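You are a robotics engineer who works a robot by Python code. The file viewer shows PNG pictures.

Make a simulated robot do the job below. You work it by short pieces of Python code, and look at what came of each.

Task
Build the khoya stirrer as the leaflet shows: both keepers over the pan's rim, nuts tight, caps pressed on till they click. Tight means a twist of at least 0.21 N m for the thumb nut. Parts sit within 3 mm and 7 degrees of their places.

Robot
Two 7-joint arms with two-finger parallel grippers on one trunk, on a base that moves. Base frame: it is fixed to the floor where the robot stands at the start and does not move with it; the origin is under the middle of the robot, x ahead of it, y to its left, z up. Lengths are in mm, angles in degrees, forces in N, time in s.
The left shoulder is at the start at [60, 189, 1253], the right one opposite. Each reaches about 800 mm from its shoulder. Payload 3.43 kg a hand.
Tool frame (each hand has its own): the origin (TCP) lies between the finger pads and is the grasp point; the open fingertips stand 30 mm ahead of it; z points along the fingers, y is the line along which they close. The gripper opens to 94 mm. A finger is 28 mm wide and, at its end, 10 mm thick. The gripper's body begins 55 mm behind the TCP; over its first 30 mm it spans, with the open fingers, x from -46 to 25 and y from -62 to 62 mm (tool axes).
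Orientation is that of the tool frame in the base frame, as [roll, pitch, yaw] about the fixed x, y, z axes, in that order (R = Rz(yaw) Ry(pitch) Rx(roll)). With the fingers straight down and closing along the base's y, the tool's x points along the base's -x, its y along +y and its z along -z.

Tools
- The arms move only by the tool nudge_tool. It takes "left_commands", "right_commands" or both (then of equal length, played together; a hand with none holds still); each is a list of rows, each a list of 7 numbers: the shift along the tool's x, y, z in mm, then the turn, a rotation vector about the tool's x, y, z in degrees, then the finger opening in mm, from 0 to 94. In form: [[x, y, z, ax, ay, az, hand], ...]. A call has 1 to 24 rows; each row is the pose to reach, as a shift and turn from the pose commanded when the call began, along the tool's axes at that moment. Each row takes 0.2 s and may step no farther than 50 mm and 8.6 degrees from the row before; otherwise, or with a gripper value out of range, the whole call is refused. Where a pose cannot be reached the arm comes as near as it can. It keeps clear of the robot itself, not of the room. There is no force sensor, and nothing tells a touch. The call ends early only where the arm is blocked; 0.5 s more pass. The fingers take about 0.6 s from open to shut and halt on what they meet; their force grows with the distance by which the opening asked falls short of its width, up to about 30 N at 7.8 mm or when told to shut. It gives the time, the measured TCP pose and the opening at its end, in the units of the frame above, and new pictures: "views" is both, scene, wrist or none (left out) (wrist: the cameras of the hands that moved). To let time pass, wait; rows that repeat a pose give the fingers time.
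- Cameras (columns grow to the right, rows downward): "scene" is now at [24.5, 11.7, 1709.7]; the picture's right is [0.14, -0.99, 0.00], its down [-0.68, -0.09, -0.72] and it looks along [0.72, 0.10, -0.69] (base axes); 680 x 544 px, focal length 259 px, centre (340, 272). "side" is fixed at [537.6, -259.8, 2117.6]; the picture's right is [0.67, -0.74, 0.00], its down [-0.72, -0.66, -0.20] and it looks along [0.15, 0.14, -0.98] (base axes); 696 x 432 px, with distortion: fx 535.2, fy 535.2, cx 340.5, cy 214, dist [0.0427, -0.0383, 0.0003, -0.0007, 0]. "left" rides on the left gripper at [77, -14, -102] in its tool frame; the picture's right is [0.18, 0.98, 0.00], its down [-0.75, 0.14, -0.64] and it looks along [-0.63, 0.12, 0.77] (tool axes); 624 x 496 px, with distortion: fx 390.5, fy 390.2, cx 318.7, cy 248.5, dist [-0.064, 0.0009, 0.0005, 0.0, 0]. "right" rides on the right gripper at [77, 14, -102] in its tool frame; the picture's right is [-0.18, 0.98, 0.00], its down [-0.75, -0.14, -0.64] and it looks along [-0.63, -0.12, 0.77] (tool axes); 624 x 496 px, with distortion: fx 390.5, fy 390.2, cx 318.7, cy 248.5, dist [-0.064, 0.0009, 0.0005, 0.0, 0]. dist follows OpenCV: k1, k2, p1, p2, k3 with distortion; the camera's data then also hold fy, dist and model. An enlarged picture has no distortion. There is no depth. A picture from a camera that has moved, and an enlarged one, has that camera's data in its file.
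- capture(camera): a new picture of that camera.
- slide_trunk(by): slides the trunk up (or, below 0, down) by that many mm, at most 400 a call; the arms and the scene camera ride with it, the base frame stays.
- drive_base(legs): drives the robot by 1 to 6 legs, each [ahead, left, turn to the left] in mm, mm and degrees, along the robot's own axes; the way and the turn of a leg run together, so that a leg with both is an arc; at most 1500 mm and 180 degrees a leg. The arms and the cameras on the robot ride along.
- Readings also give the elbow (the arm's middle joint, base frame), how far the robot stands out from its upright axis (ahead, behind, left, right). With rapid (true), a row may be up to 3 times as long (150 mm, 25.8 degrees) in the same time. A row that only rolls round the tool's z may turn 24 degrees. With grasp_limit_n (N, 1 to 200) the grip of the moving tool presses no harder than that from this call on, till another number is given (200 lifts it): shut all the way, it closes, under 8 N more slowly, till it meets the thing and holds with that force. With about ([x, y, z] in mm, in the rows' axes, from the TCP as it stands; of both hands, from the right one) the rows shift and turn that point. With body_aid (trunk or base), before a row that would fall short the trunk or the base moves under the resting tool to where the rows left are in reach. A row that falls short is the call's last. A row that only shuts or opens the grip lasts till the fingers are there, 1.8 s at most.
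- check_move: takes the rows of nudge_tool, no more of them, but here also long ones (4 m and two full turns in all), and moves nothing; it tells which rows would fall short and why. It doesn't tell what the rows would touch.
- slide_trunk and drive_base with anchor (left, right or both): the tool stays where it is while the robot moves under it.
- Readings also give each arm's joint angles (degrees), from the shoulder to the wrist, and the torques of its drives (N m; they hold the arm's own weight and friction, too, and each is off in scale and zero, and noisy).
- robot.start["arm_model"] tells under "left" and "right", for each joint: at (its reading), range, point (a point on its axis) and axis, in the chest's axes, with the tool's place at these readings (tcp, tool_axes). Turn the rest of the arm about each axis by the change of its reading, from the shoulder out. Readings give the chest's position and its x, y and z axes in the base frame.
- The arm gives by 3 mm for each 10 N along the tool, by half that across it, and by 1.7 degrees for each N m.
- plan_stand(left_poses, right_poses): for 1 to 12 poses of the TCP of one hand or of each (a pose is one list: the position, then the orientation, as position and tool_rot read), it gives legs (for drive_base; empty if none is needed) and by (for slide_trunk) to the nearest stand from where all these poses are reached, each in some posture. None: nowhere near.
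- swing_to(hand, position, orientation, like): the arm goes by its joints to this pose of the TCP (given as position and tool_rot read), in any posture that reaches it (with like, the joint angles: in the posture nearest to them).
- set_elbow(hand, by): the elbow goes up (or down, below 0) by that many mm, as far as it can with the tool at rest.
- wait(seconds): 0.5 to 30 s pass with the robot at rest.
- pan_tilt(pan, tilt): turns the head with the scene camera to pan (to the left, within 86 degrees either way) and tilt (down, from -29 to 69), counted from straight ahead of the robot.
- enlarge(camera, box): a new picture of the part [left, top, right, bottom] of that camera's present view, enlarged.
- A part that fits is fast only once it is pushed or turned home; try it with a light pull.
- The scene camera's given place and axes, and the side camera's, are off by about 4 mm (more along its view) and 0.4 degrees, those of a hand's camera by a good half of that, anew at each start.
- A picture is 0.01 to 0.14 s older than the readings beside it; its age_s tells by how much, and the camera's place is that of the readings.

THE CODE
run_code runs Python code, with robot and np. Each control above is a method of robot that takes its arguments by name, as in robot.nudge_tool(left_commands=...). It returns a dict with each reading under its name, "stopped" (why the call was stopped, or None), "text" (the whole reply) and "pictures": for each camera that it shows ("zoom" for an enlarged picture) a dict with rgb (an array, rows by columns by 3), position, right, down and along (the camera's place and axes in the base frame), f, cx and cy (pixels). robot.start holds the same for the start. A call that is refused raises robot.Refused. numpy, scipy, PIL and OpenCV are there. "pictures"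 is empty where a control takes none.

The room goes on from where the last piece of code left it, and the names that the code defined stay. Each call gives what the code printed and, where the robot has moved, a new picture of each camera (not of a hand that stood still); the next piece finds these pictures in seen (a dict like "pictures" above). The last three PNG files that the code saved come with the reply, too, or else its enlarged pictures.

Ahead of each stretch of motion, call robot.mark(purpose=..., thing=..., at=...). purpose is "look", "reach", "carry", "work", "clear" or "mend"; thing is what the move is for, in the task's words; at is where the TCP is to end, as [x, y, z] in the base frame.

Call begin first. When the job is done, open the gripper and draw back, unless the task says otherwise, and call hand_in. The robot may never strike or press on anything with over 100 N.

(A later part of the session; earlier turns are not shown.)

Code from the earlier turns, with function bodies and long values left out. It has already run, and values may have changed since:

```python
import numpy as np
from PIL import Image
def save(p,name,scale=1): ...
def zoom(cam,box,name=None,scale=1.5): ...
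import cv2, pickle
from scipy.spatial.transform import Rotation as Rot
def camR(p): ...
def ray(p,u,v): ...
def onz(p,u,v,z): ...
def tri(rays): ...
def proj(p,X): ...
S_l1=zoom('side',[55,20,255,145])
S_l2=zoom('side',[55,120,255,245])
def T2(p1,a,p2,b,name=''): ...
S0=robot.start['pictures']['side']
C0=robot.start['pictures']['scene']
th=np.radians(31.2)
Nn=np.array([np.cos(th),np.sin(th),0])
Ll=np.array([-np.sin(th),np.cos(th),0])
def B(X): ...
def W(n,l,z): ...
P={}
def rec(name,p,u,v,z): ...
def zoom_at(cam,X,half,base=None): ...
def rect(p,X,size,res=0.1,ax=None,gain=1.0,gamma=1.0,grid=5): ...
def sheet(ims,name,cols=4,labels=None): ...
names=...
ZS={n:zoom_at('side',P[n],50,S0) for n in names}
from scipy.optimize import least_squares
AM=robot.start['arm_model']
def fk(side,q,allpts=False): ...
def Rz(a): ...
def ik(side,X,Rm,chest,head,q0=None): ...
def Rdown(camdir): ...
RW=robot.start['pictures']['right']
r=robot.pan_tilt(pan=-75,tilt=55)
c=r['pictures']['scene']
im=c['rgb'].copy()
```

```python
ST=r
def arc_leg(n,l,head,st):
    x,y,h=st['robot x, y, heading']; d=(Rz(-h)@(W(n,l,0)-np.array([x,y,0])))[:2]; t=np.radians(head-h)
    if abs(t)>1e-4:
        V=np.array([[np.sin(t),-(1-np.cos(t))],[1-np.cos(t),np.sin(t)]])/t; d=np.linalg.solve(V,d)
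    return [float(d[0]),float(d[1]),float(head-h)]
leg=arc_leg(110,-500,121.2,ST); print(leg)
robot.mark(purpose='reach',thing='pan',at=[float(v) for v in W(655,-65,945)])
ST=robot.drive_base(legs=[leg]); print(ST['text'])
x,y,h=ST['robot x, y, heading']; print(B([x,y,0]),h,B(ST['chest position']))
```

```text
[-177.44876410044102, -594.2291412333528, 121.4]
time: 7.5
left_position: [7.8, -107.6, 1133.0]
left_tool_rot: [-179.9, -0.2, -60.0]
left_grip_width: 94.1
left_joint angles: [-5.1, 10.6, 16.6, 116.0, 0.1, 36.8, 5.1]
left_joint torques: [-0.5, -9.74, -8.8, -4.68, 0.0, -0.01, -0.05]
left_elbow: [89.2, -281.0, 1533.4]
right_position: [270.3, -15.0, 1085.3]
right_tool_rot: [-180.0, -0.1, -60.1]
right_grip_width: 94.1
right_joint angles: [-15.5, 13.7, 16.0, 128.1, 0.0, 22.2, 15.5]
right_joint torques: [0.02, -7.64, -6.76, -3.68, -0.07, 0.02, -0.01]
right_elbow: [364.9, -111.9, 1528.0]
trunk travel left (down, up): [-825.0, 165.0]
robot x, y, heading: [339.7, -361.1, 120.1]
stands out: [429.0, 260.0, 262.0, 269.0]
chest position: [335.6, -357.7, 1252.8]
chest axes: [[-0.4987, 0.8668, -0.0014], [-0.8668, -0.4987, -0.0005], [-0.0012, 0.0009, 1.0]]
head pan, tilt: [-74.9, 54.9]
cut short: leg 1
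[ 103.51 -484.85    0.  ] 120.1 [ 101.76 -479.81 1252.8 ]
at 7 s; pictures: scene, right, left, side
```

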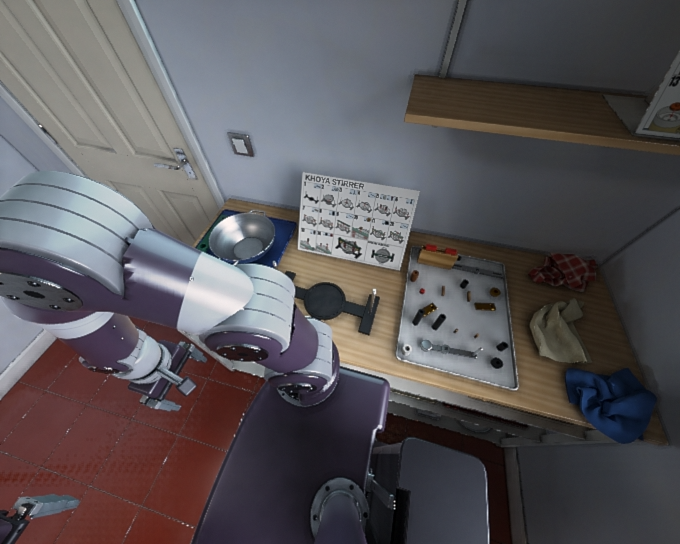

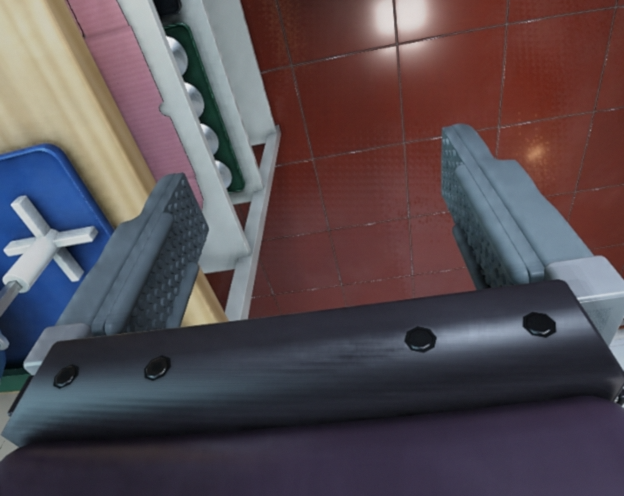

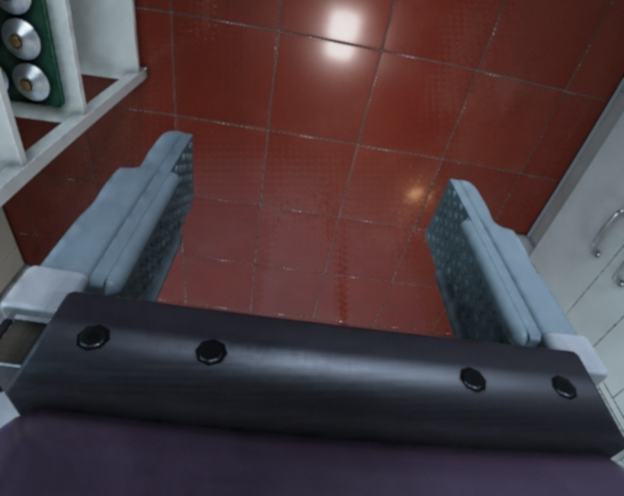

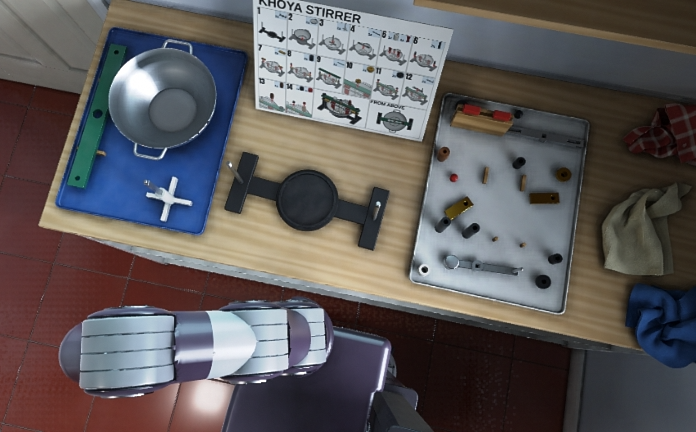

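```python
print(ST['stopped'])
p=zoom('side',[230,290,450,432],'a.png',1.5); S_b=p
C1=ST['pictures']['scene']
C_pan=zoom('scene',[195,200,295,280],'b.png',1.5)
S_pan=zoom('side',[65,35,265,165])
def edge_pts(p,Pin,Pout,pol=0,n=41,chan=None):
    """for each segment Pin->Pout (3D) find the strongest colour step; returns t in 0..1 and strength"""
    from scipy.ndimage import map_coordinates,gaussian_filter1d
    t=np.linspace(0,1,n); Q=Pin[:,None]+t[None,:,None]*(Pout-Pin)[:,None]
    uv=proj(p,Q.reshape(-1,3)).reshape(len(Pin),n,2); im=np.sqrt(p['rgb'].astype(float)/255)
    I=np.stack([map_coordinates(im[...,c],[uv[...,1],uv[...,0]],order=1,mode='nearest') for c in range(3)],-1)
    pix=np.median(np.linalg.norm(uv[:,-1]-uv[:,0],axis=1))/(n-1)
    G=gaussian_filter1d(I,max(1.0/pix,0.8),axis=1,order=1)/pix
    g=np.linalg.norm(G,axis=2) if pol==0 else pol*G.sum(2)/np.sqrt(3)
    k=np.argmax(g[:,1:-1],1)+1; i=np.arange(len(k)); a,b,c=g[i,k-1],g[i,k],g[i,k+1]
    dk=np.clip(0.5*(a-c)/np.where(np.abs(a-2*b+c)<1e-12,-1e-12,a-2*b+c),-1,1)
    tt=(k+dk)/(n-1); s=b*((k>1)&(k<n-2))
    H,Wd=im.shape[:2]; ok=(uv[...,0].min(1)>0)&(uv[...,0].max(1)<Wd-1)&(uv[...,1].min(1)>0)&(uv[...,1].max(1)<H-1)
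    return tt,s*ok
def fit_circle(p,X,r,tol=1.5,arcs=None,pol=0,fixr=False,n=120,it=2,Rm=np.eye(3),ret=False):
    """circle in the plane through X (normal Rm[:,2]); arcs in degrees (bench azimuth if Rm is eye)"""
    X=np.array(X,float); e1,e2=(Nn,Ll) if np.allclose(Rm,np.eye(3)) else (Rm[:,0],Rm[:,1])
    a=np.radians(np.linspace(0,360,n,endpoint=False) if arcs is None else np.concatenate([np.linspace(s,e,max(4,int(n*(e-s)/360))) for s,e in arcs]))
    D=np.outer(np.cos(a),e1)+np.outer(np.sin(a),e2)
    for k in range(it):
        tt,s=edge_pts(p,X+D*(r-tol),X+D*(r+tol),pol); rr=r-tol+2*tol*tt
        ok=s>0.25*np.median(s[s>0]); pts=np.c_[rr*np.cos(a),rr*np.sin(a)][ok]
        f=lambda v: np.hypot(pts[:,0]-v[0],pts[:,1]-v[1])-(r if fixr else v[2])
        sol=least_squares(f,[0,0,r],loss='cauchy',f_scale=max(tol/12,0.04))
        Pts=X+np.outer(pts[:,0],e1)+np.outer(pts[:,1],e2)
        X=X+sol.x[0]*e1+sol.x[1]*e2
        if not fixr: r=sol.x[2]
        tol=tol*0.6
    e=float(np.median(np.abs(sol.fun)))
    return (X,r,e,Pts) if ret else (X,r,e)
for z in (940,950,960):
    X,r,e=fit_circle(S_pan,onz(S_l1,745/2,535/2,z),122,5); print(z,B(X),r,e)
X,r,e=fit_circle(S_pan,P['pan_floor'],57,4); print('floor',B(X),r,e)
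```

```text
None
940 [758.83   9.03 940.  ] 125.2394907311937 0.12321701127373075
950 [755.14   4.7  950.  ] 124.17771831919997 0.12353480123132243
960 [751.46   0.37 960.  ] 123.11233511755034 0.12077676235340817
floor [757.22   6.57 872.  ] 58.24569514022609 0.3356685097779213
at 7 s; pictures: a.png, b.png
```

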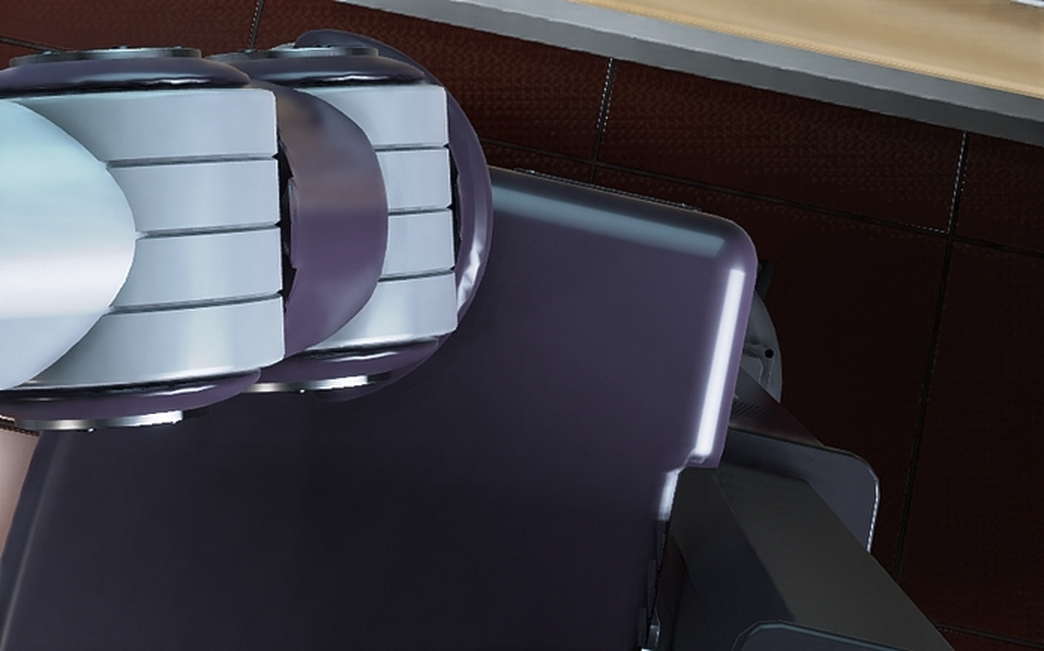

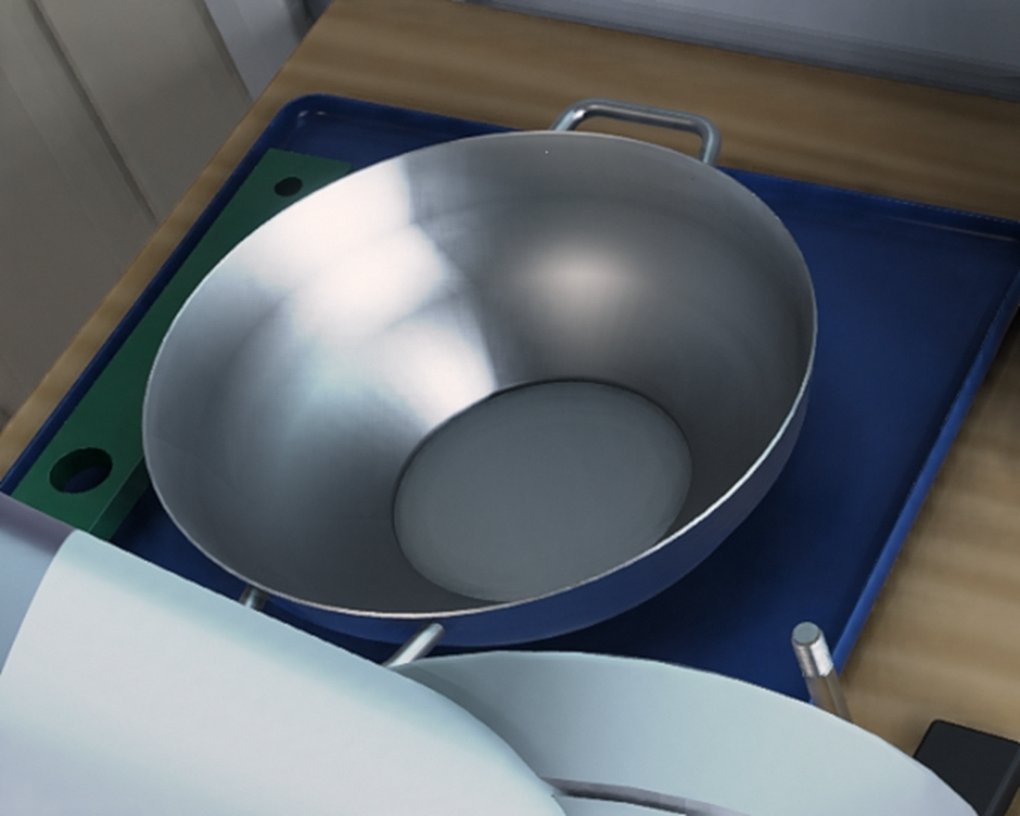

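```python
print('rear corner',[B(onz(S_b,770/1.5,262/1.5,z)) for z in (50,150)],'chest side',[B(onz(S_b,600/1.5,185/1.5,z)) for z in (1150,1250)])
pc,pr,e=fit_circle(S_pan,onz(S_l1,745/2,535/2,946),124,4); print(B(pc),pr)
o=onz(C_pan,480/1.5,368/1.5,946)
for z in (940,946,952):
    X,r,e=fit_circle(C_pan,onz(C_pan,480/1.5,362/1.5,z),124,10,it=3); print('scene',z,B(X),r,e)
Xc,rc,e=fit_circle(C_pan,onz(C_pan,480/1.5,362/1.5,946),124,10,it=3)
# silhouette tangent lines in (r,z)
def tangent(p,uvs,c):
    for z in (936,926,916,906,896):
        print(z,[round(float(np.linalg.norm((onz(p,u,v,z)-c)[:2])),1) for u,v in uvs])
tangent(C_pan,[(u/1.5,v/1.5) for u,v in [(560,637),(640,606),(700,565),(750,508),(785,455),(802,415)]],Xc)
tangent(S_l1,[(u/2,v/2) for u,v in [(1040,755),(1005,795),(960,830),(1075,690),(600,335),(585,312),(800,282)]],pc)
# handles
for uv,p in [((790,142),S_l1),((930,165),S_l1),((570,245),S_l2),((712,270),S_l2)]: print(B(onz(p,uv[0]/2,uv[1]/2,936)))
for uv in [(822,403),(748,693),(638,514),(936,571)]: print('spider',B(onz(S_l2,uv[0]/2,uv[1]/2,880)))
```

```text
rear corner [array([ 287.23, -711.7 ,   50.  ]), array([ 289.07, -701.5 ,  150.  ])] chest side [array([ 323.06, -530.76, 1150.  ]), array([ 323.29, -527.65, 1250.  ])]
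[756.64   6.46 946.  ] 124.59065513175554
scene 940 [768.06  19.98 940.  ] 127.76437913842253 0.09642138813639178
scene 946 [763.31  15.67 946.  ] 126.74791024670792 0.09576518846922966
scene 952 [758.57  11.35 952.  ] 125.73215535714462 0.09270754145228466
936 [138.1, 138.1, 135.4, 129.7, 126.8, 125.1]
926 [129.5, 129.4, 127.1, 122.4, 120.9, 120.6]
916 [120.8, 120.8, 119.0, 115.4, 115.5, 116.6]
906 [112.2, 112.1, 110.9, 108.7, 110.6, 113.3]
896 [103.6, 103.5, 103.0, 102.3, 106.3, 110.7]
936 [125.4, 126.2, 126.0, 122.7, 96.7, 107.0, 97.8]
926 [121.0, 121.7, 121.5, 118.8, 103.1, 113.5, 102.7]
916 [116.7, 117.2, 116.9, 114.9, 109.6, 120.1, 107.8]
906 [112.3, 112.7, 112.3, 111.0, 116.0, 126.6, 113.0]
896 [108.0, 108.1, 107.8, 107.3, 122.5, 133.2, 118.3]
[904.32  32.79 936.  ]
[905.25 -17.02 936.  ]
[611.35  30.83 936.  ]
[612.08 -17.62 936.  ]
spider [586.76 -44.33 880.  ]
spider [483.38 -45.69 880.  ]
spider [536.5    7.38 880.  ]
spider [536.8  -97.59 880.  ]
at 7 s; pictures: none, as the robot has not moved
```

```python
from scipy.spatial.transform import Slerp
def Rrpy(rpy): return Rot.from_euler('xyz',rpy,degrees=True).as_matrix()
def pose(st=None,side='right'):
    st=ST if st is None else st
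    return np.array(st[side+'_position'],float),Rrpy(st[side+'_tool_rot'])
def az(a): return np.cos(np.radians(a))*Nn+np.sin(np.radians(a))*Ll
UP=np.array([0,0,1.])
def rotv(axis,deg): return Rot.from_rotvec(np.array(axis,float)/np.linalg.norm(axis)*np.radians(deg)).as_matrix()
def ang(R1,R2): return np.degrees(Rot.from_matrix(R1.T@R2).magnitude())
def make_path(wps,start=None,step=42,astep=7.5,blend=40,ease=True,last=None):
    """wps: list of (pos,R,grip); corners are rounded; returns list of (pos,R,grip)"""
    p0,R0=pose() if start is None else start[:2]; g0=GRIP if start is None or len(start)<3 else start[2]
    K=[(p0,R0,g0)]+[(np.array(p,float),R,g) for p,R,g in wps]
    ps=[];qs=[];gs=[]
    for (a,Ra,ga),(b,Rb,gb) in zip(K[:-1],K[1:]):
        L=max(np.linalg.norm(b-a),ang(Ra,Rb)*step/astep,1); n=int(np.ceil(L)); t=np.arange(n)/n
        ps.append(a+np.outer(t,b-a)); qs.append(Slerp([0,1],Rot.from_matrix([Ra,Rb]))(t).as_quat()); gs.append(ga+t*(gb-ga))
    ps=np.vstack(ps+[K[-1][0]]); qs=np.vstack(qs+[Rot.from_matrix(K[-1][1]).as_quat()]); gs=np.r_[np.concatenate(gs),K[-1][2]]
    for i in range(1,len(qs)):
        if qs[i]@qs[i-1]<0: qs[i]*=-1
    N=len(ps); A=np.c_[ps,qs]; cs=np.vstack([np.zeros(7),np.cumsum(A,0)]); out=A.copy()
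    for i in range(N):
        h=int(min(blend,i,N-1-i)); out[i]=(cs[i+h+1]-cs[i-h])/(2*h+1)
    ps=out[:,:3]; rs=Rot.from_quat(out[:,3:])
    ds=np.maximum(np.linalg.norm(np.diff(ps,axis=0),axis=1),np.degrees((rs[:-1].inv()*rs[1:]).magnitude())*step/astep)+1e-9
    s=np.r_[0,np.cumsum(ds)]; Ltot=s[-1]
    n=max(1,int(np.ceil(Ltot/step)))
    while True:
        w=np.ones(n)
        if ease and n>=3: w[0]=0.55; w[-1]=0.4
        if ease and n>=5: w[-2]=0.75
        if (w/w.sum()*Ltot).max()<=step+1e-6: break
        n+=1
    sk=np.cumsum(w)/w.sum()*Ltot; sl=Slerp(s,rs); res=[]
    for v in sk:
        v=min(v,Ltot); res.append((np.array([np.interp(v,s,ps[:,k]) for k in range(3)]),sl(v).as_matrix(),float(np.interp(v,s,gs))))
    return res
def to_rows(path,ref):
    p0,R0=ref; return [[float(x) for x in np.r_[R0.T@(p-p0),np.degrees(Rot.from_matrix(R0.T@R).as_rotvec()),np.clip(g,0,94)]] for p,R,g in path]
GRIP=94.0; LOG=[]
def run(path,ref=None,views='wrist',quiet=False,**kw):
    global ST,GRIP,AIM
    ref=pose() if ref is None else ref
    n=len(path); k=int(np.ceil(n/24)); cuts=[round(i*n/k) for i in range(k+1)]
    for a,b in zip(cuts[:-1],cuts[1:]):
        ST=robot.nudge_tool(right_commands=to_rows(path[a:b],ref),views=views if b==n else 'none',**kw); ref=path[b-1][:2]; GRIP=path[b-1][2]
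        LOG.append({k:v for k,v in ST.items() if k!='pictures'})
        if ST['stopped'] or 'short' in ST['text']: print('!!',ST['stopped'],ST['text']); break
    AIM=ref
    if not quiet: report()
    return ST
def report():
    p,R=pose(); print('t',ST['time'],'B',B(p),'err',B(p-AIM[0]),'rot err(tool)',np.degrees(Rot.from_matrix(AIM[1].T@R).as_rotvec()),'w',ST['right_grip_width'],'\n q',ST['right_joint angles'],'tq',ST['right_joint torques'],'chest z',ST['chest position'][2])
def check(path,ref=None):
    ref=pose() if ref is None else ref
    idx=np.unique(np.linspace(0,len(path)-1,min(24,len(path))).round().astype(int))
    r=robot.check_move(right_commands=to_rows([path[i] for i in idx],ref)); print(len(path),'rows;',r['text'])
def boxes(w):
    return {'f1':([-14,w/2,-55],[14,w/2+12,30]),'f2':([-14,-w/2-12,-55],[14,-w/2,30]),'f1b':([-14,w/2,-55],[14,w/2+22,5]),'f2b':([-14,-w/2-22,-55],[14,-w/2,5]),
            'body':([-46,-62,-85],[25,62,-55]),'wrist':([-60,-62,-240],[50,62,-85]),'cam':([55,-8,-140],[110,36,-85]),'brk':([25,0,-150],[80,28,-105])}
def cyl(c,r,z0,z1,dz=4):
    a=np.linspace(0,2*np.pi,max(6,int(r*1.5)),endpoint=False); return np.array([[c[0]+r*np.cos(t),c[1]+r*np.sin(t),z] for t in a for z in np.r_[np.arange(z0,z1,dz),z1]])
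OBS={'Lpost':cyl(P['Lpost'],5,872,1028),'Rpost':cyl(P['Rpost'],5,872,1028),'spider':cyl(P['shaft'],7,872,1040)}
def clearance(path,skip=(),extra=None):
    best={}
    pts=[]
    prev=(*pose(),GRIP)
    for p,R,g in path:
        for t in (0.25,0.5,0.75,1): pts.append((prev[0]+(p-prev[0])*t,R if t>=.5 else prev[1],max(g,0)))
        prev=(p,R,g)
    for name,Q in OBS.items():
        if name in skip: continue
        for i,(p,R,g) in enumerate(pts):
            q=(Q-p)@R; bx=boxes(g)
            if extra: bx.update(extra)
            for bn,(lo,hi) in bx.items():
                d=np.linalg.norm(np.maximum(np.maximum(np.array(lo)-q,q-np.array(hi)),0),axis=1).min()
                if name not in best or d<best[name][0]: best[name]=(round(float(d),1),bn,i//4)
    print({k:v for k,v in best.items() if v[0]<45})
# leaflet corners
lf=[tri([ray(S0,*a),ray(C1,*b)])[0] for a,b in [((452,29),(419,190.5)),((424,141),(400,271)),((255,108),(297,249))]]
print([B(x) for x in lf])
OBS['leaflet']=np.array([lf[1]+a*(lf[2]-lf[1])+b*(lf[0]-lf[1]) for a in np.linspace(0,1,44) for b in np.linspace(0,1,30)])
OBS['shelf']=np.array([W(n,l,1375) for n in range(820,1060,20) for l in range(-1400,-520,20)])
al=215; Rg=rotv(az(al+90),15)@Rdown(al+90); print('tool z',B(Rg[:,2]))
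rim=pc+az(al)*124; rim[2]=947
pre=rim-Rg[:,2]*75
path=make_path([(W(450,-150,1110),rotv(az(al+90),7)@Rdown(290),70),(pre-Rg[:,2]*70,Rg,44),(pre,Rg,40)])
check(path); clearance(path)
```

```text
[array([ 937.67, -607.98, 1140.58]), array([ 801.47, -614.98,  860.87]), array([ 796.34, -191.85,  881.66])]
tool z [ 0.21  0.15 -0.97]
13 rows; every row is in reach
{'spider': (35.1, 'body', 12)}
at 7 s; pictures: scene, side
```

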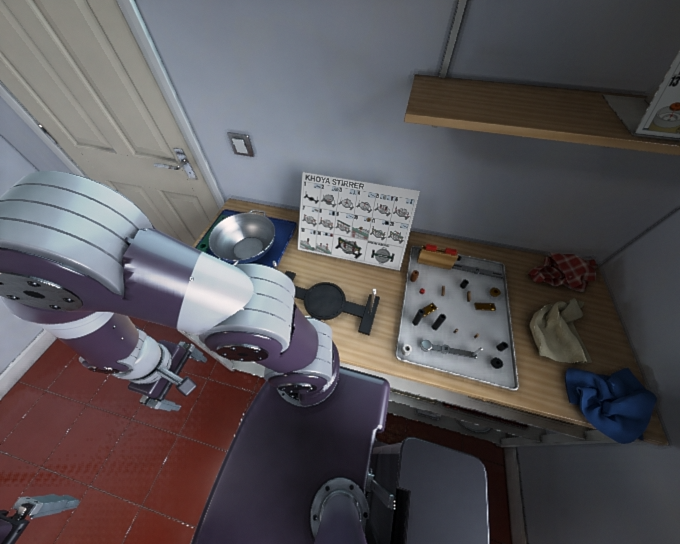

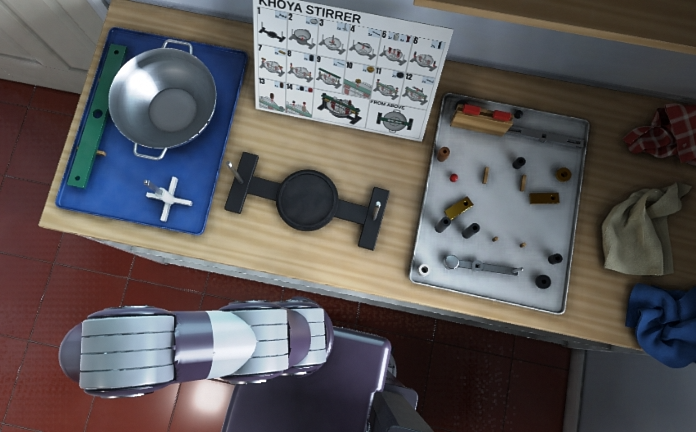

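```python
VIEWS={}
def keep(name,p):
    p=dict(p); p['tcp'],p['Rt']=pose(); VIEWS[name]=p; return p
keep('v0',ST['pictures']['right']); keep('v0z',zoom('right',[0,170,160,330]))
robot.mark(purpose='reach',thing='pan',at=[float(v) for v in rim])
run(path,views='both'); keep('v1',ST['pictures']['right'])
p=VIEWS['v1']; im=p['rgb'].copy()
def draw(im,p,X,c=(0,255,0),s=1):
    for u,v in proj(p,X)*s+(s-1)/2:
        if 0<=u<im.shape[1] and 0<=v<im.shape[0]: cv2.circle(im,(int(round(u)),int(round(v))),1,c,-1)
def circ(c,r,n=90,Rm=np.eye(3)):
    a=np.linspace(0,2*np.pi,n,endpoint=False); return c+r*(np.outer(np.cos(a),Rm[:,0])+np.outer(np.sin(a),Rm[:,1]))
def show(p,name,pts=(),s=2,gamma=0.8):
    im=cv2.resize(p['rgb'],None,fx=s,fy=s,interpolation=cv2.INTER_CUBIC); im=((im/255.)**gamma*255).astype(np.uint8)
    cols=[(0,255,0),(255,0,255),(255,255,0),(0,255,255),(255,80,0),(255,255,255)]
    for k,X in enumerate(pts): draw(im,p,X,cols[k%6],s)
    Image.fromarray(im).save(name)
show(p,'a.png',[circ(pc,124.6,180),circ(np.r_[pc[:2],872],58.3),cyl(P['shaft'],5,1039,1040)])
```

```text
Traceback (most recent call last):
  File "code16", line 4, in <module>
    keep('v0',ST['pictures']['right']); keep('v0z',zoom('right',[0,170,160,330]))
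              ~~~~~~~~~~~~~~^^^^^^^^^
KeyError: 'right'
at 7 s; pictures: none, as the robot has not moved
```

```python
def cap(cam='right'): return robot.capture(camera=cam)['pictures'][cam]
keep('v0',cap()); keep('v0z',zoom('right',[0,170,160,330]))
robot.mark(purpose='reach',thing='pan',at=[float(v) for v in rim])
run(path,views='none'); keep('v1',cap())
p=VIEWS['v1']
def draw(im,p,X,c=(0,255,0),s=1):
    for u,v in proj(p,X)*s+(s-1)/2:
        if 0<=u<im.shape[1] and 0<=v<im.shape[0]: cv2.circle(im,(int(round(u)),int(round(v))),1,c,-1)
def circ(c,r,n=90,Rm=np.eye(3)):
    a=np.linspace(0,2*np.pi,n,endpoint=False); return c+r*(np.outer(np.cos(a),Rm[:,0])+np.outer(np.sin(a),Rm[:,1]))
def show(p,name,pts=(),s=2,gamma=0.8):
    im=cv2.resize(p['rgb'],None,fx=s,fy=s,interpolation=cv2.INTER_CUBIC); im=((im/255.)**gamma*255).astype(np.uint8)
    cols=[(0,255,0),(255,0,255),(255,255,0),(0,255,255),(255,80,0),(255,255,255)]
    for k,X in enumerate(pts): draw(im,p,X,cols[k%6],s)
    if name: Image.fromarray(im).save(name)
    return im
show(p,'a.png',[circ(pc,124.6,180),circ(np.r_[pc[:2],872],58.3),cyl(P['shaft'],5,1039,1040)]);
```

```text
t 11.1 B [ 639.65  -77.34 1020.8 ] err [ 0.48 -1.54  1.36] rot err(tool) [-0.2   0.15  0.17] w 39.6 
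 q [42.2, 44.6, 10.8, 91.7, -9.6, 18.5, -69.6] tq [0.19, -13.7, -9.36, -5.05, -0.06, -0.14, -0.1] chest z 1252.9
at 11 s; pictures: scene, right, side, a.png
```

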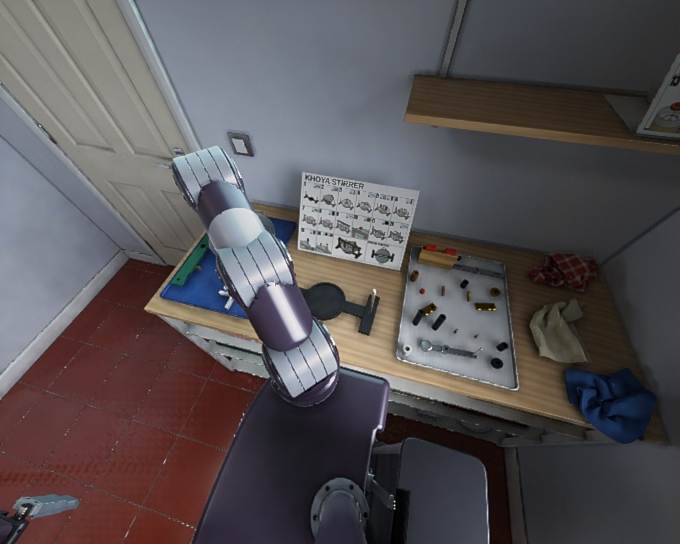

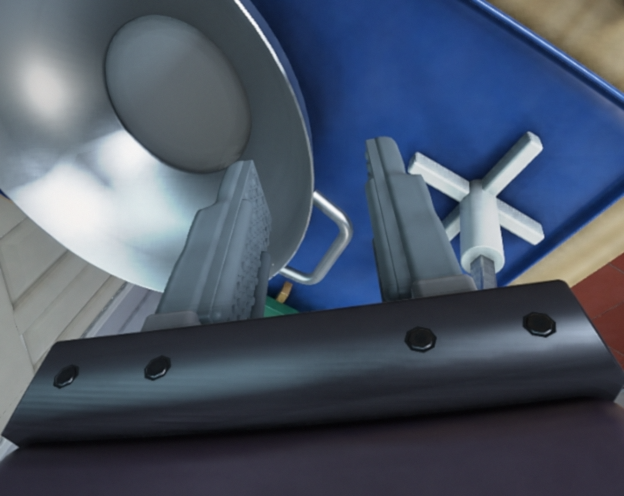

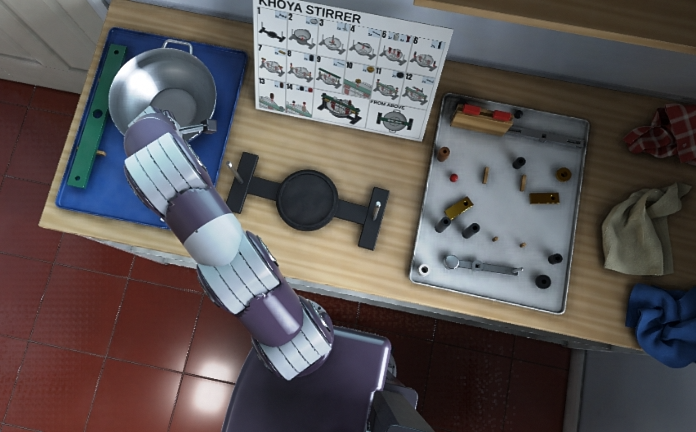

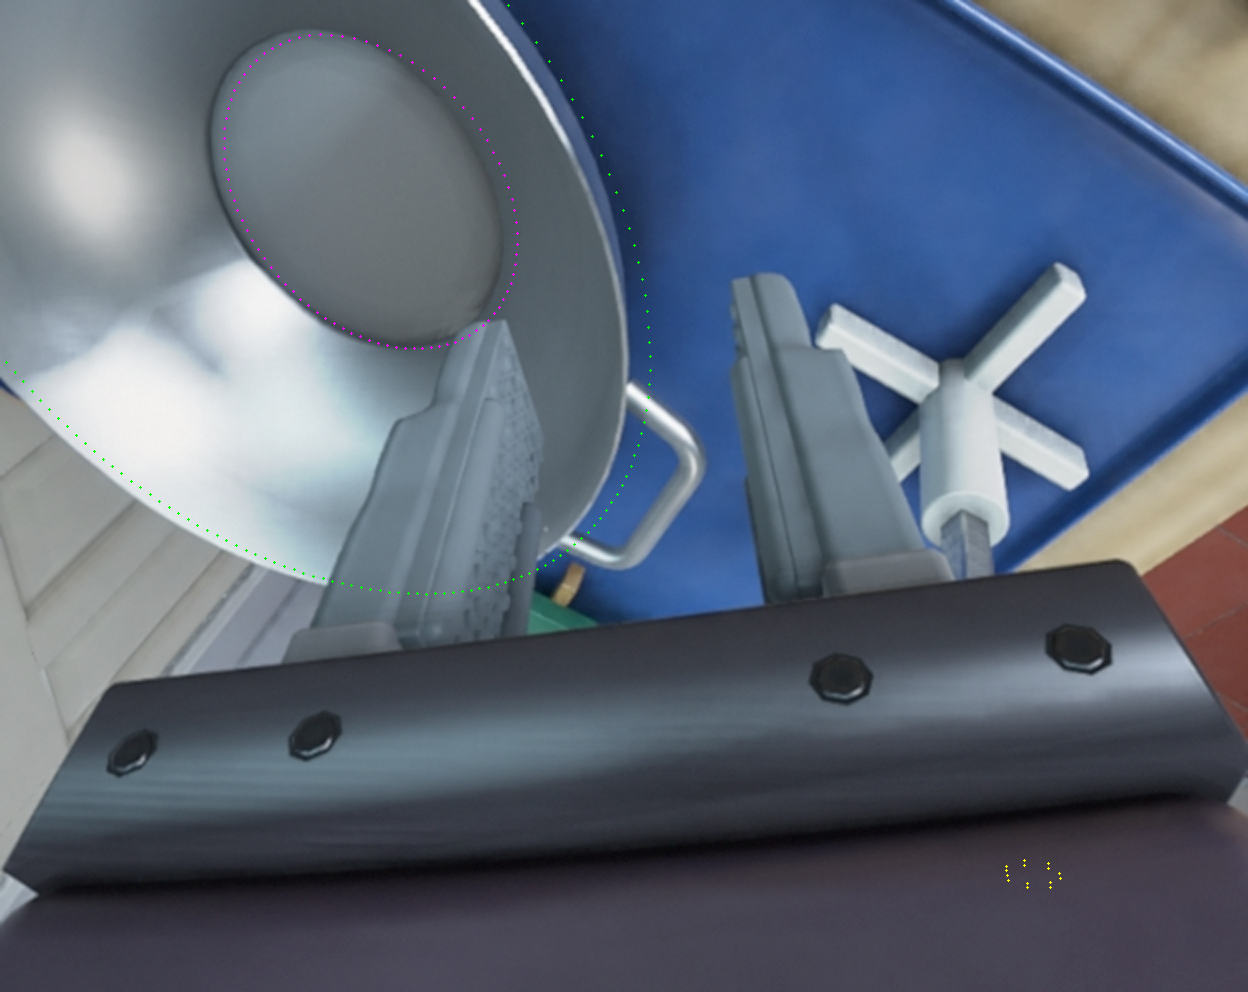

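```python
r=robot.capture(camera='right'); print(r['text'][:300]); print([k for k in r.keys()])
p=VIEWS['v1']; print('cam in tool',p['Rt'].T@(p['position']-p['tcp'])); print(np.round(p['Rt'].T@camR(p),4).tolist()); print(p['dist'].tolist())
p=VIEWS['v0']; print('cam in tool',p['Rt'].T@(p['position']-p['tcp'])); print(np.round(p['Rt'].T@camR(p),4).tolist())
z=keep('v1f',zoom('right',[170,110,450,333])); print(z['f'],z['cx'],z['cy'],z['rgb'].shape)
def TW(p,X): return p['tcp']+np.atleast_2d(X)@p['Rt'].T
def seg(a,b,n=30): return np.array(a,float)+np.outer(np.linspace(0,1,n),np.array(b,float)-np.array(a,float))
def pads(w): return np.vstack([seg(*s) for y in (w/2,-w/2) for s in [((14,y,30),(-14,y,30)),((14,y,30),(14,y,-30)),((-14,y,30),(-14,y,-30))]])
show(z,'a.png',[TW(z,pads(39.6))]);
```

```text
taken
['stopped', 'text', 'taken', 'pictures']
cam in tool [  77.07   14.59 -101.25]
[[-0.1849, -0.753, -0.6316], [0.9828, -0.1412, -0.1195], [0.0009, -0.6428, 0.7661]]
[-0.064, 0.0009, 0.0005, 0.0, 0.0]
cam in tool [  76.54   14.04 -101.17]
[[-0.1836, -0.7539, -0.6309], [0.983, -0.1404, -0.1183], [0.0005, -0.6418, 0.7668]]
855.1 331.6 309.2 (497, 624, 3)
at 11 s; pictures: a.png
```

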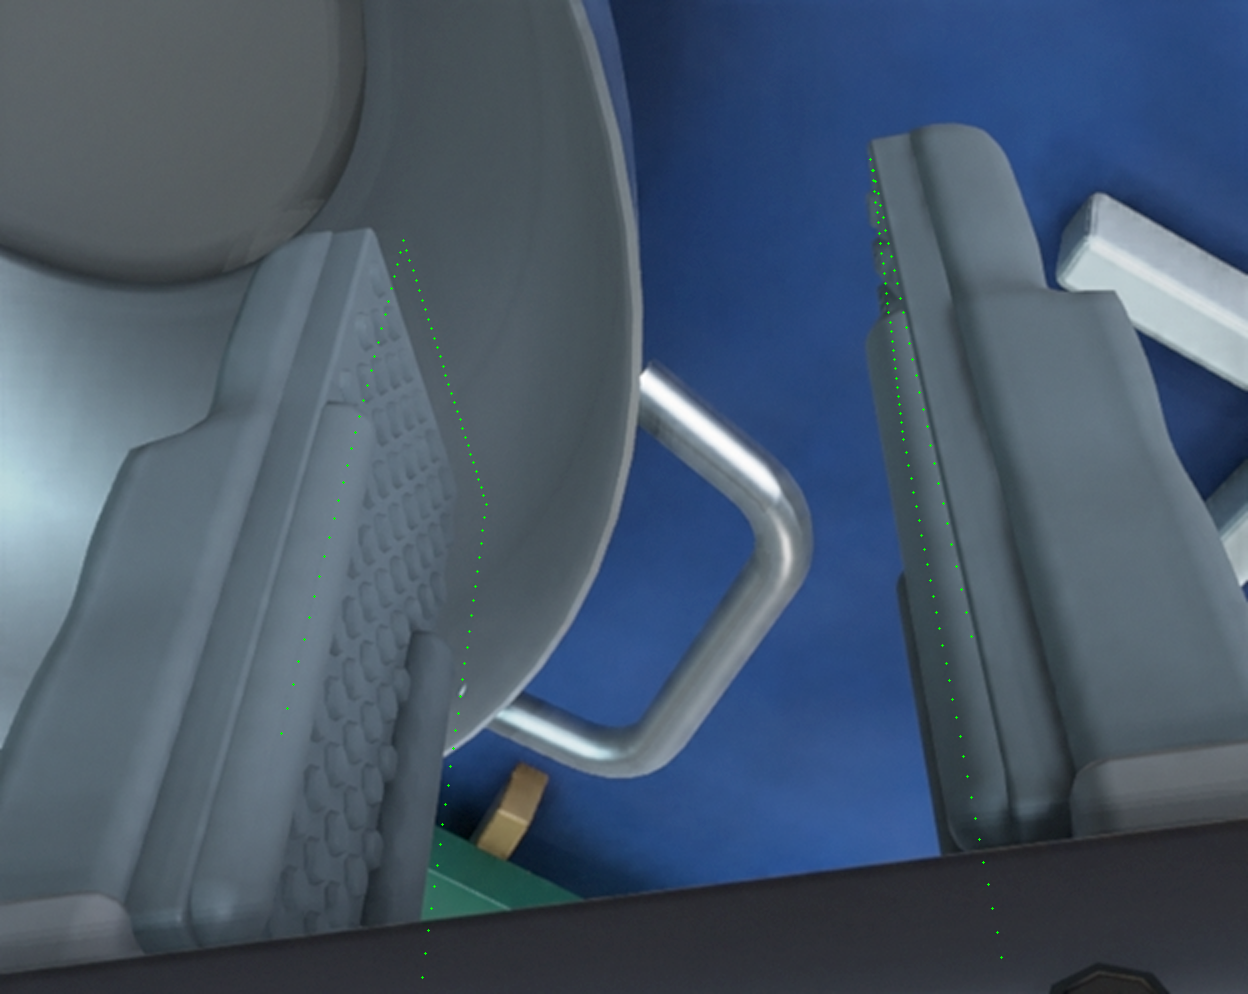

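```python
p=robot.start['pictures']['right']; t0,R0=pose(robot.start); print(R0.T@(p['position']-t0), np.round(R0.T@camR(p),4).tolist())
p=robot.start['pictures']['left']; t0,R0=pose(robot.start,'left'); print(R0.T@(p['position']-t0), np.round(R0.T@camR(p),4).tolist())
for k in ['v1','v1f']: print(VIEWS[k]['position'],VIEWS[k]['along'].tolist())
q=cap(); print(q['position'],q['along'].tolist())
p=VIEWS['v1']
def fit_multi(p,X0,rs,zs,arcs,tol=6,it=3,freez=True):
    pass
for z in (940,946,952):
    X0=pc+W(4,6,0); X0[2]=z
    X,r,e,pts=fit_circle(p,X0,124.6,8,arcs=[(60,130),(165,240)],it=3,ret=True); print(z,B(X),r,e)
for z in (862,868,874):
    X0=pc+W(4,6,0); X0[2]=z
    X,r,e=fit_circle(p,X0,58.3,7,it=3); print(z,B(X),r,e)
# spider ends from both hand views
v0=VIEWS['v0z']; show(v0,'a.png'); z=keep('v1s',zoom('right',[395,120,565,300])); show(z,'b.png');
```

```text
[  76.65   16.03 -102.97] [[-0.186, -0.7534, -0.6307], [0.9825, -0.1414, -0.1209], [0.0019, -0.6422, 0.7666]]
[  77.   -13.  -101.1] [[0.1841, -0.7534, -0.6312], [0.9829, 0.1413, 0.1181], [0.0002, -0.6422, 0.7665]]
[ 641.2  197.4 1115.1] [-0.4493, 0.5407, -0.7113]
[ 641.2  197.4 1115.1] [-0.4493, 0.5407, -0.7113]
[ 641.2  197.4 1115.1] [-0.4493, 0.5407, -0.7113]
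940 [758.49  14.14 940.  ] 122.07618082375832 0.34353525148694075
946 [763.85  10.91 946.  ] 127.14548043849906 0.10310589400984327
952 [759.84   4.69 952.  ] 122.6373717342335 0.09413020829201457
862 [768.33  16.14 862.  ] 60.643699697679274 0.6300159083710106
868 [765.39  12.3  868.  ] 59.0485891545004 0.7216847401319875
874 [762.6    8.07 874.  ] 57.61051471310237 0.7474499457178396
at 11 s; pictures: a.png, b.png
```

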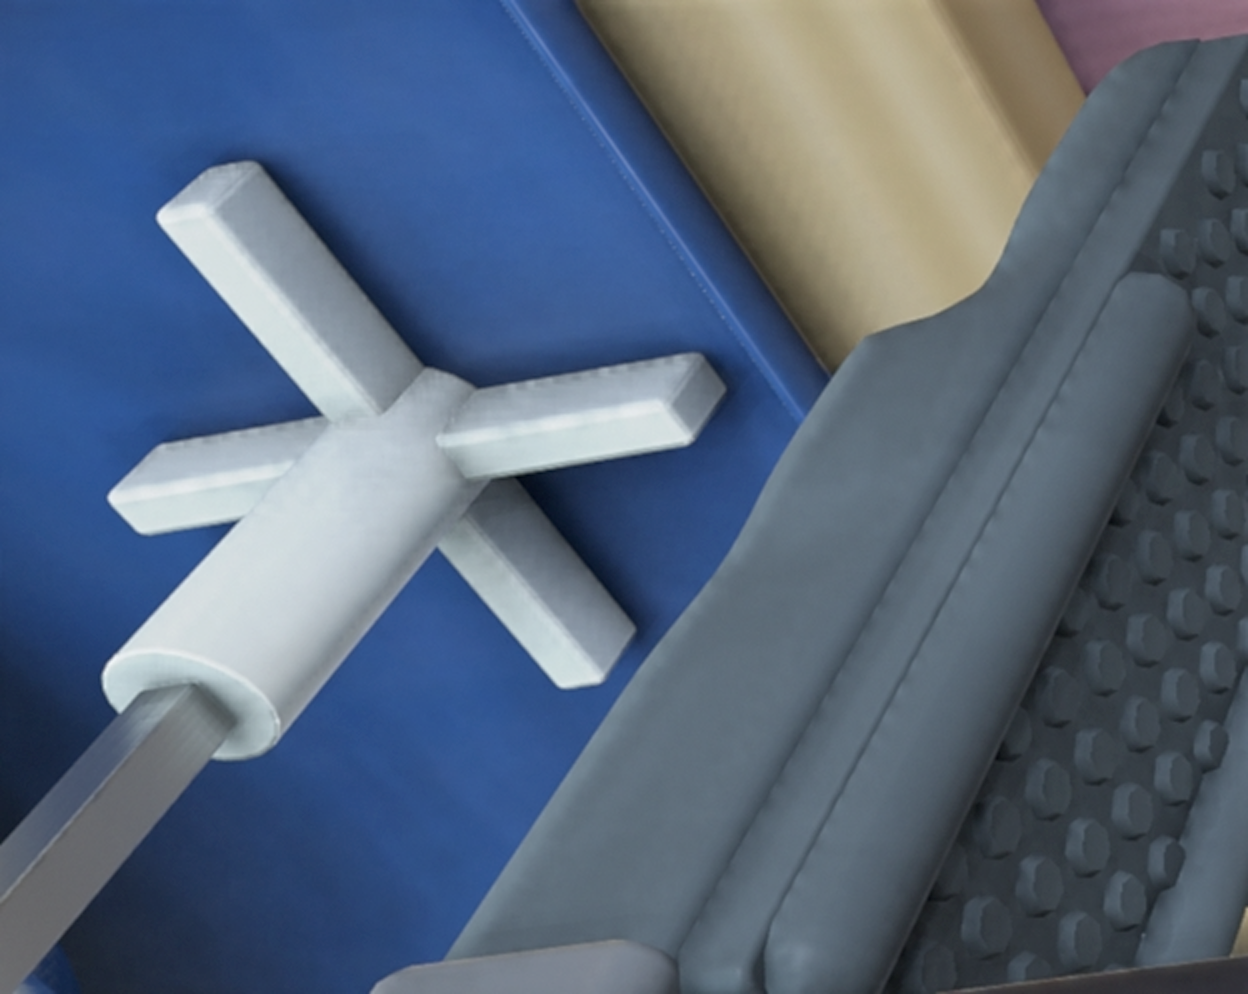

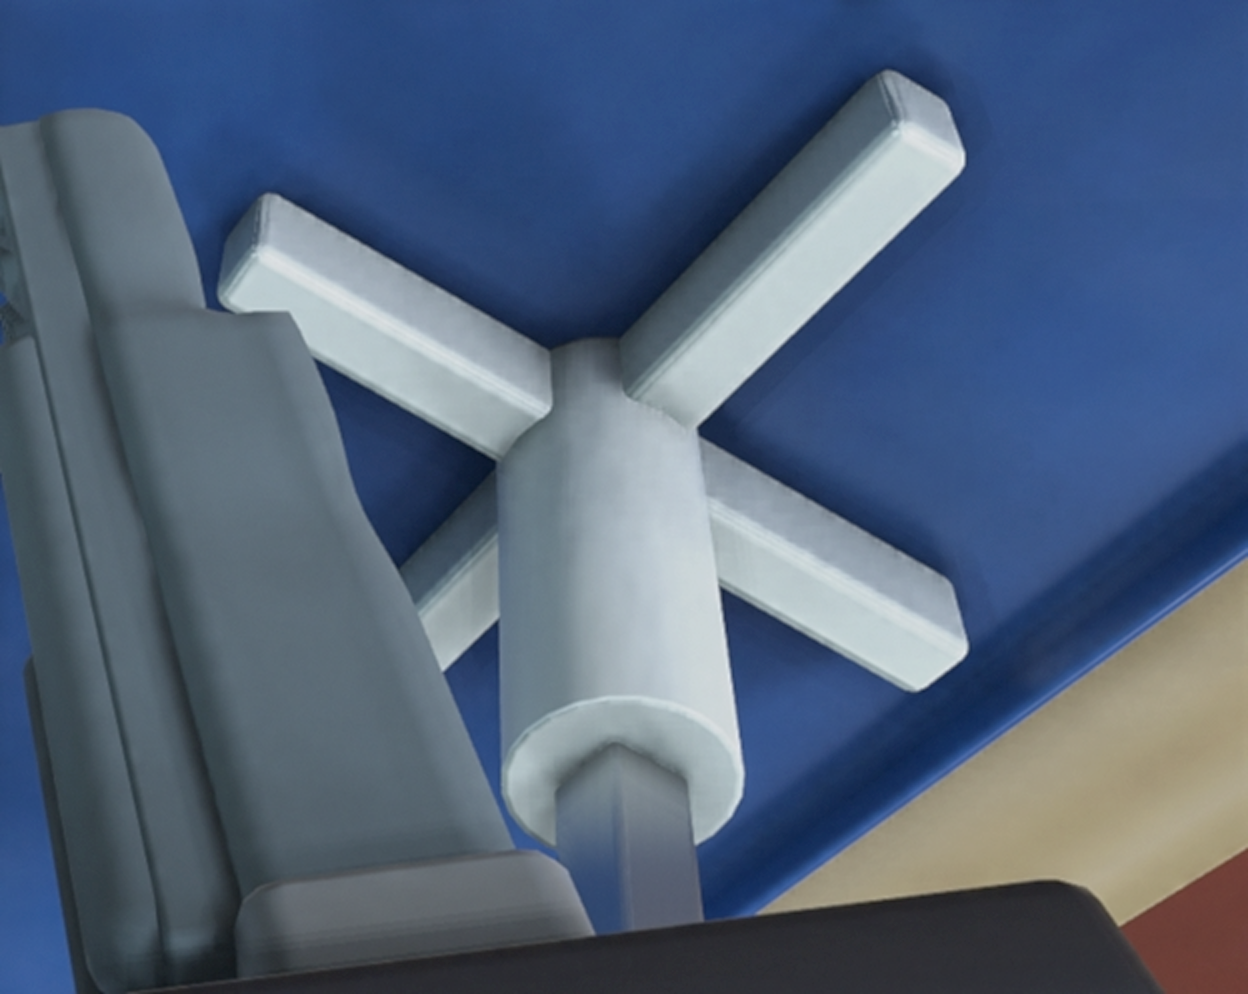

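```python
a,b=VIEWS['v0z'],VIEWS['v1s']
for nm,ua,ub,us in [('270',(185,213),(930,140),(936,577)),('180',(680,422),(942,668),(746,697)),('0',(126,513),(240,277),(822,398)),('hub',(190,705),(623,775),(727,500))]:
    X,e=tri([ray(a,ua[0]/2-.25,ua[1]/2-.25),ray(b,ub[0]/2-.25,ub[1]/2-.25)]); print(nm,B(X),e,'side',B(onz(S_l2,us[0]/2,us[1]/2,X[2])))
p=VIEWS['v1']
for z in (946,948,950):
    X0=W(762.5,9,z); X,r,e,pts=fit_circle(p,X0,125,3,arcs=[(60,130),(165,240)],it=3,ret=True); print(z,B(X),r,e)
z=keep('v1r',zoom('right',[200,0,400,160]))
X,r,e,pts=fit_circle(p,W(762.5,9,948),125,3,arcs=[(60,130),(165,240)],it=3,ret=True)
show(z,'a.png',[circ(X,r,720),circ(X-[0,0,25],r-5,720),circ(X-[0,0,25],r-7.5,720)]);
print(B(p['position']))
```

```text
270 [539.7  -93.6  878.37] [0.28, 0.28] side [535.04 -97.59 878.37]
180 [486.65 -39.88 879.16] [0.38, 0.38] side [482.02 -45.08 879.16]
0 [593.31 -41.27 879.76] [0.95, 0.95] side [588.54 -43.79 879.76]
hub [540.39 -40.99 936.55] [0.2, 0.2] side [537.02 -43.11 936.55]
946 [763.06  10.66 946.  ] 126.32167615946935 0.04233313254552229
948 [762.59   8.86 948.  ] 125.65451835717892 0.03803189619887348
950 [761.52   6.94 950.  ] 124.43046927541761 0.04306178708741015
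[ 650.72 -163.31 1115.1 ]
at 11 s; pictures: a.png
```

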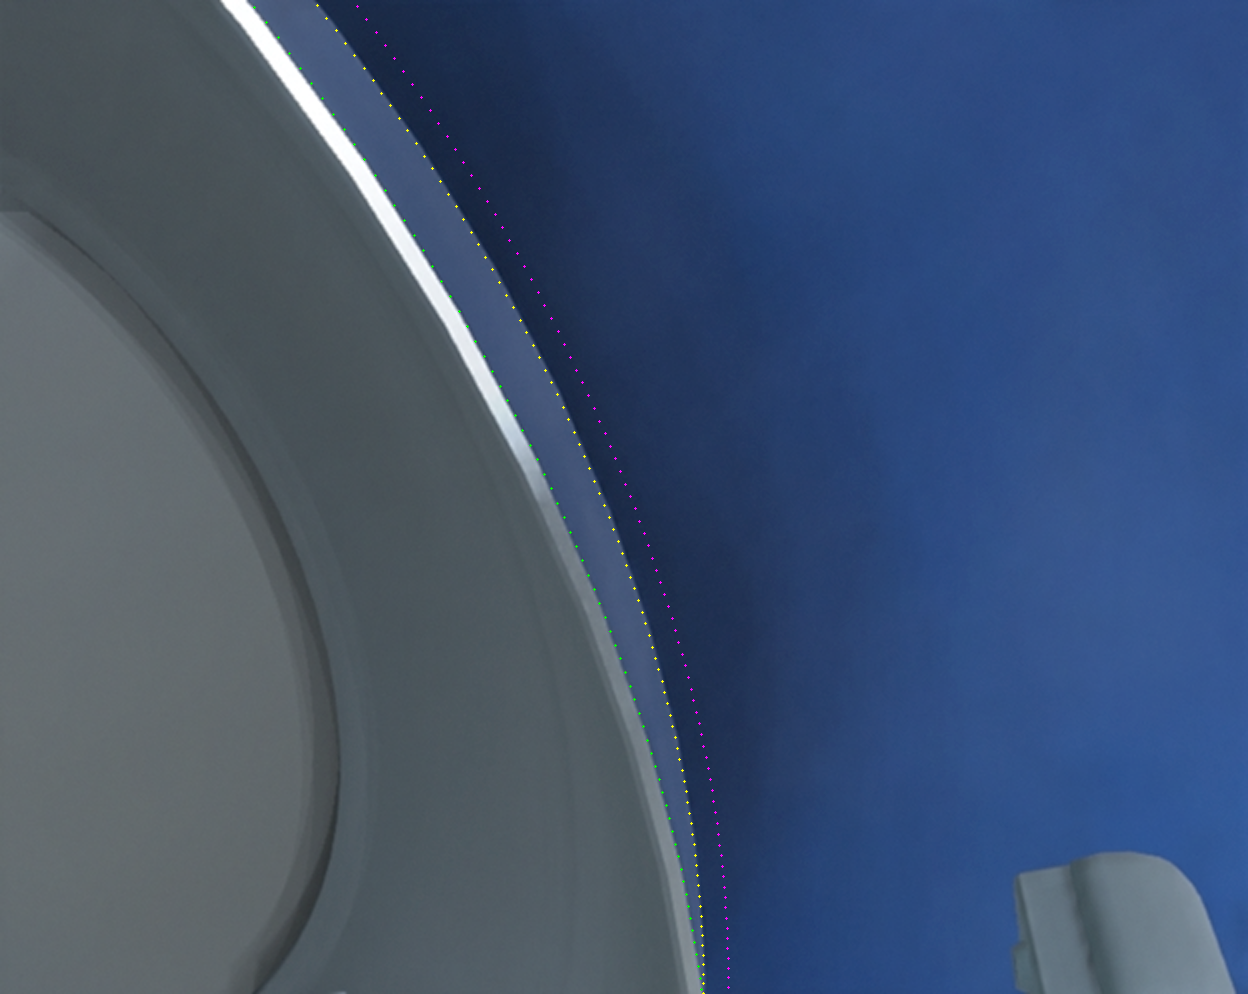

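```python
z=VIEWS['v1r']
X,r,e=fit_circle(p,W(762.5,9,948),125.6,1.0,arcs=[(60,130),(165,240)],it=2); PAN=X; print(B(X),r,e)
a=np.radians(np.linspace(205,240,60)); D=np.outer(np.cos(a),Nn)+np.outer(np.sin(a),Ll)
c=X-[0,0,25]; tt,s=edge_pts(z,c+D*(r-8.5),c+D*(r-6.3)); pts=c+D*(r-8.5+2.2*tt)[:,None]; uv=proj(z,pts[s>0.3*np.median(s)])
for d in (10,15,20,25,30,35,40):
    rr=np.array([np.linalg.norm((onz(z,u,v,948-d)-X)[:2]) for u,v in uv]); print(d,round(r-np.median(rr),2),round(np.degrees(np.arctan((r-np.median(rr))/d)),1),'spread',np.round(np.percentile(rr,85)-np.percentile(rr,15),2))
# handles in the hand view
for uv in [(693,450),(627,560)]: print(B(onz(p,uv[0]/2,uv[1]/2,938)))
```

```text
[762.54   8.95 948.  ] 125.62625187961427 0.0007828364082769212
10 0.91 5.2 spread 1.57
15 3.04 11.5 spread 1.13
20 5.15 14.4 spread 0.64
25 7.25 16.2 spread 0.17
30 9.31 17.2 spread 0.42
35 11.4 18.0 spread 1.1
40 13.47 18.6 spread 1.8
[618.47 -17.94 938.  ]
[615.83  39.27 938.  ]
at 11 s; pictures: none, as the robot has not moved
```

```python
MR=Rot.from_matrix([VIEWS['v1']['Rt'].T@camR(VIEWS['v1']),VIEWS['v0']['Rt'].T@camR(VIEWS['v0']),R0r if False else pose(robot.start)[1].T@camR(robot.start['pictures']['right'])]).mean().as_matrix()
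MP=np.array([77,14.3,-101.6])
def intool(p):
    q=dict(p); q['position']=MP.copy(); q['right'],q['down'],q['along']=MR.T; return q
def onplane(p,u,v,k,val):
    o,d=ray(p,u,v); return o+d*(val-o[k])/d[k]
f=intool(VIEWS['v1f'])
for nm,uv,k,val in [('L near tip',(373,229),2,30),('R near tip',(872,141),2,30),('L far tip',(457,497),2,30),('L rib near',(330,403),0,14),('R rib near',(903,312),0,14)]:
    print(nm,onplane(f,uv[0]/2-.25,uv[1]/2-.25,k,val))
f=intool(VIEWS['v0'])
for nm,uv,k,val in [('L near tip',(185,173),2,30),('R near tip',(443,126),2,30),('L far tip',(208,228),2,30),('R far tip',(442,192),2,30)]:
    print(nm,onplane(f,uv[0],uv[1],k,val))
MP=np.array([77,15.5,-101.6])
def cpose(p):
    U,_,Vt=np.linalg.svd(camR(p)); R=U@Vt@MR.T; return p['position']-R@MP,R
CP=cpose(VIEWS['v1']); print(B(CP[0]),B(pose()[0]))
Rg=rotv(az(al+90),16.5)@Rdown(al+90)
rim=PAN+az(al)*124.7; G=rim-Rg[:,2]*4.5
path=make_path([(G-Rg[:,2]*40,Rg,30),(G,Rg,22)],start=CP,step=25,blend=15)
clearance(path)
robot.mark(purpose='reach',thing='pan',at=[float(v) for v in G])
run(path,ref=CP,views='none'); p=keep('v2',cap()); print('cam-pose err',B(cpose(p)[0]-G))
show(p,'a.png',[circ(PAN,125.6,360),circ(PAN-[0,0,26],118,360)]);
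```

```text
L near tip [ 15.31 -22.39  30.  ]
R near tip [15.38 19.8  30.  ]
L far tip [-12.93 -22.69  30.  ]
L rib near [ 14.   -22.69   5.2 ]
R rib near [14.   19.53  4.9 ]
L near tip [ 15.05 -49.44  30.  ]
R near tip [15.91 47.15 30.  ]
L far tip [-11.57 -50.2   30.  ]
R far tip [-11.67  47.    30.  ]
[ 640.43  -76.81 1020.74] [ 639.65  -77.34 1020.8 ]
{'Lpost': (42.2, 'wrist', 2), 'spider': (18.4, 'wrist', 2)}
t 12.9 B [660.13 -63.79 950.9 ] err [ 0.78 -0.49 -1.41] rot err(tool) [ 0.1  -0.09 -0.29] w 22.4 
 q [42.9, 56.3, 12.0, 82.2, -12.8, 13.4, -67.4] tq [-0.23, -14.16, -9.74, -5.38, -0.17, -0.17, -0.04] chest z 1252.9
cam-pose err [-0.39  0.27  0.52]
at 13 s; pictures: scene, right, side, a.png
```

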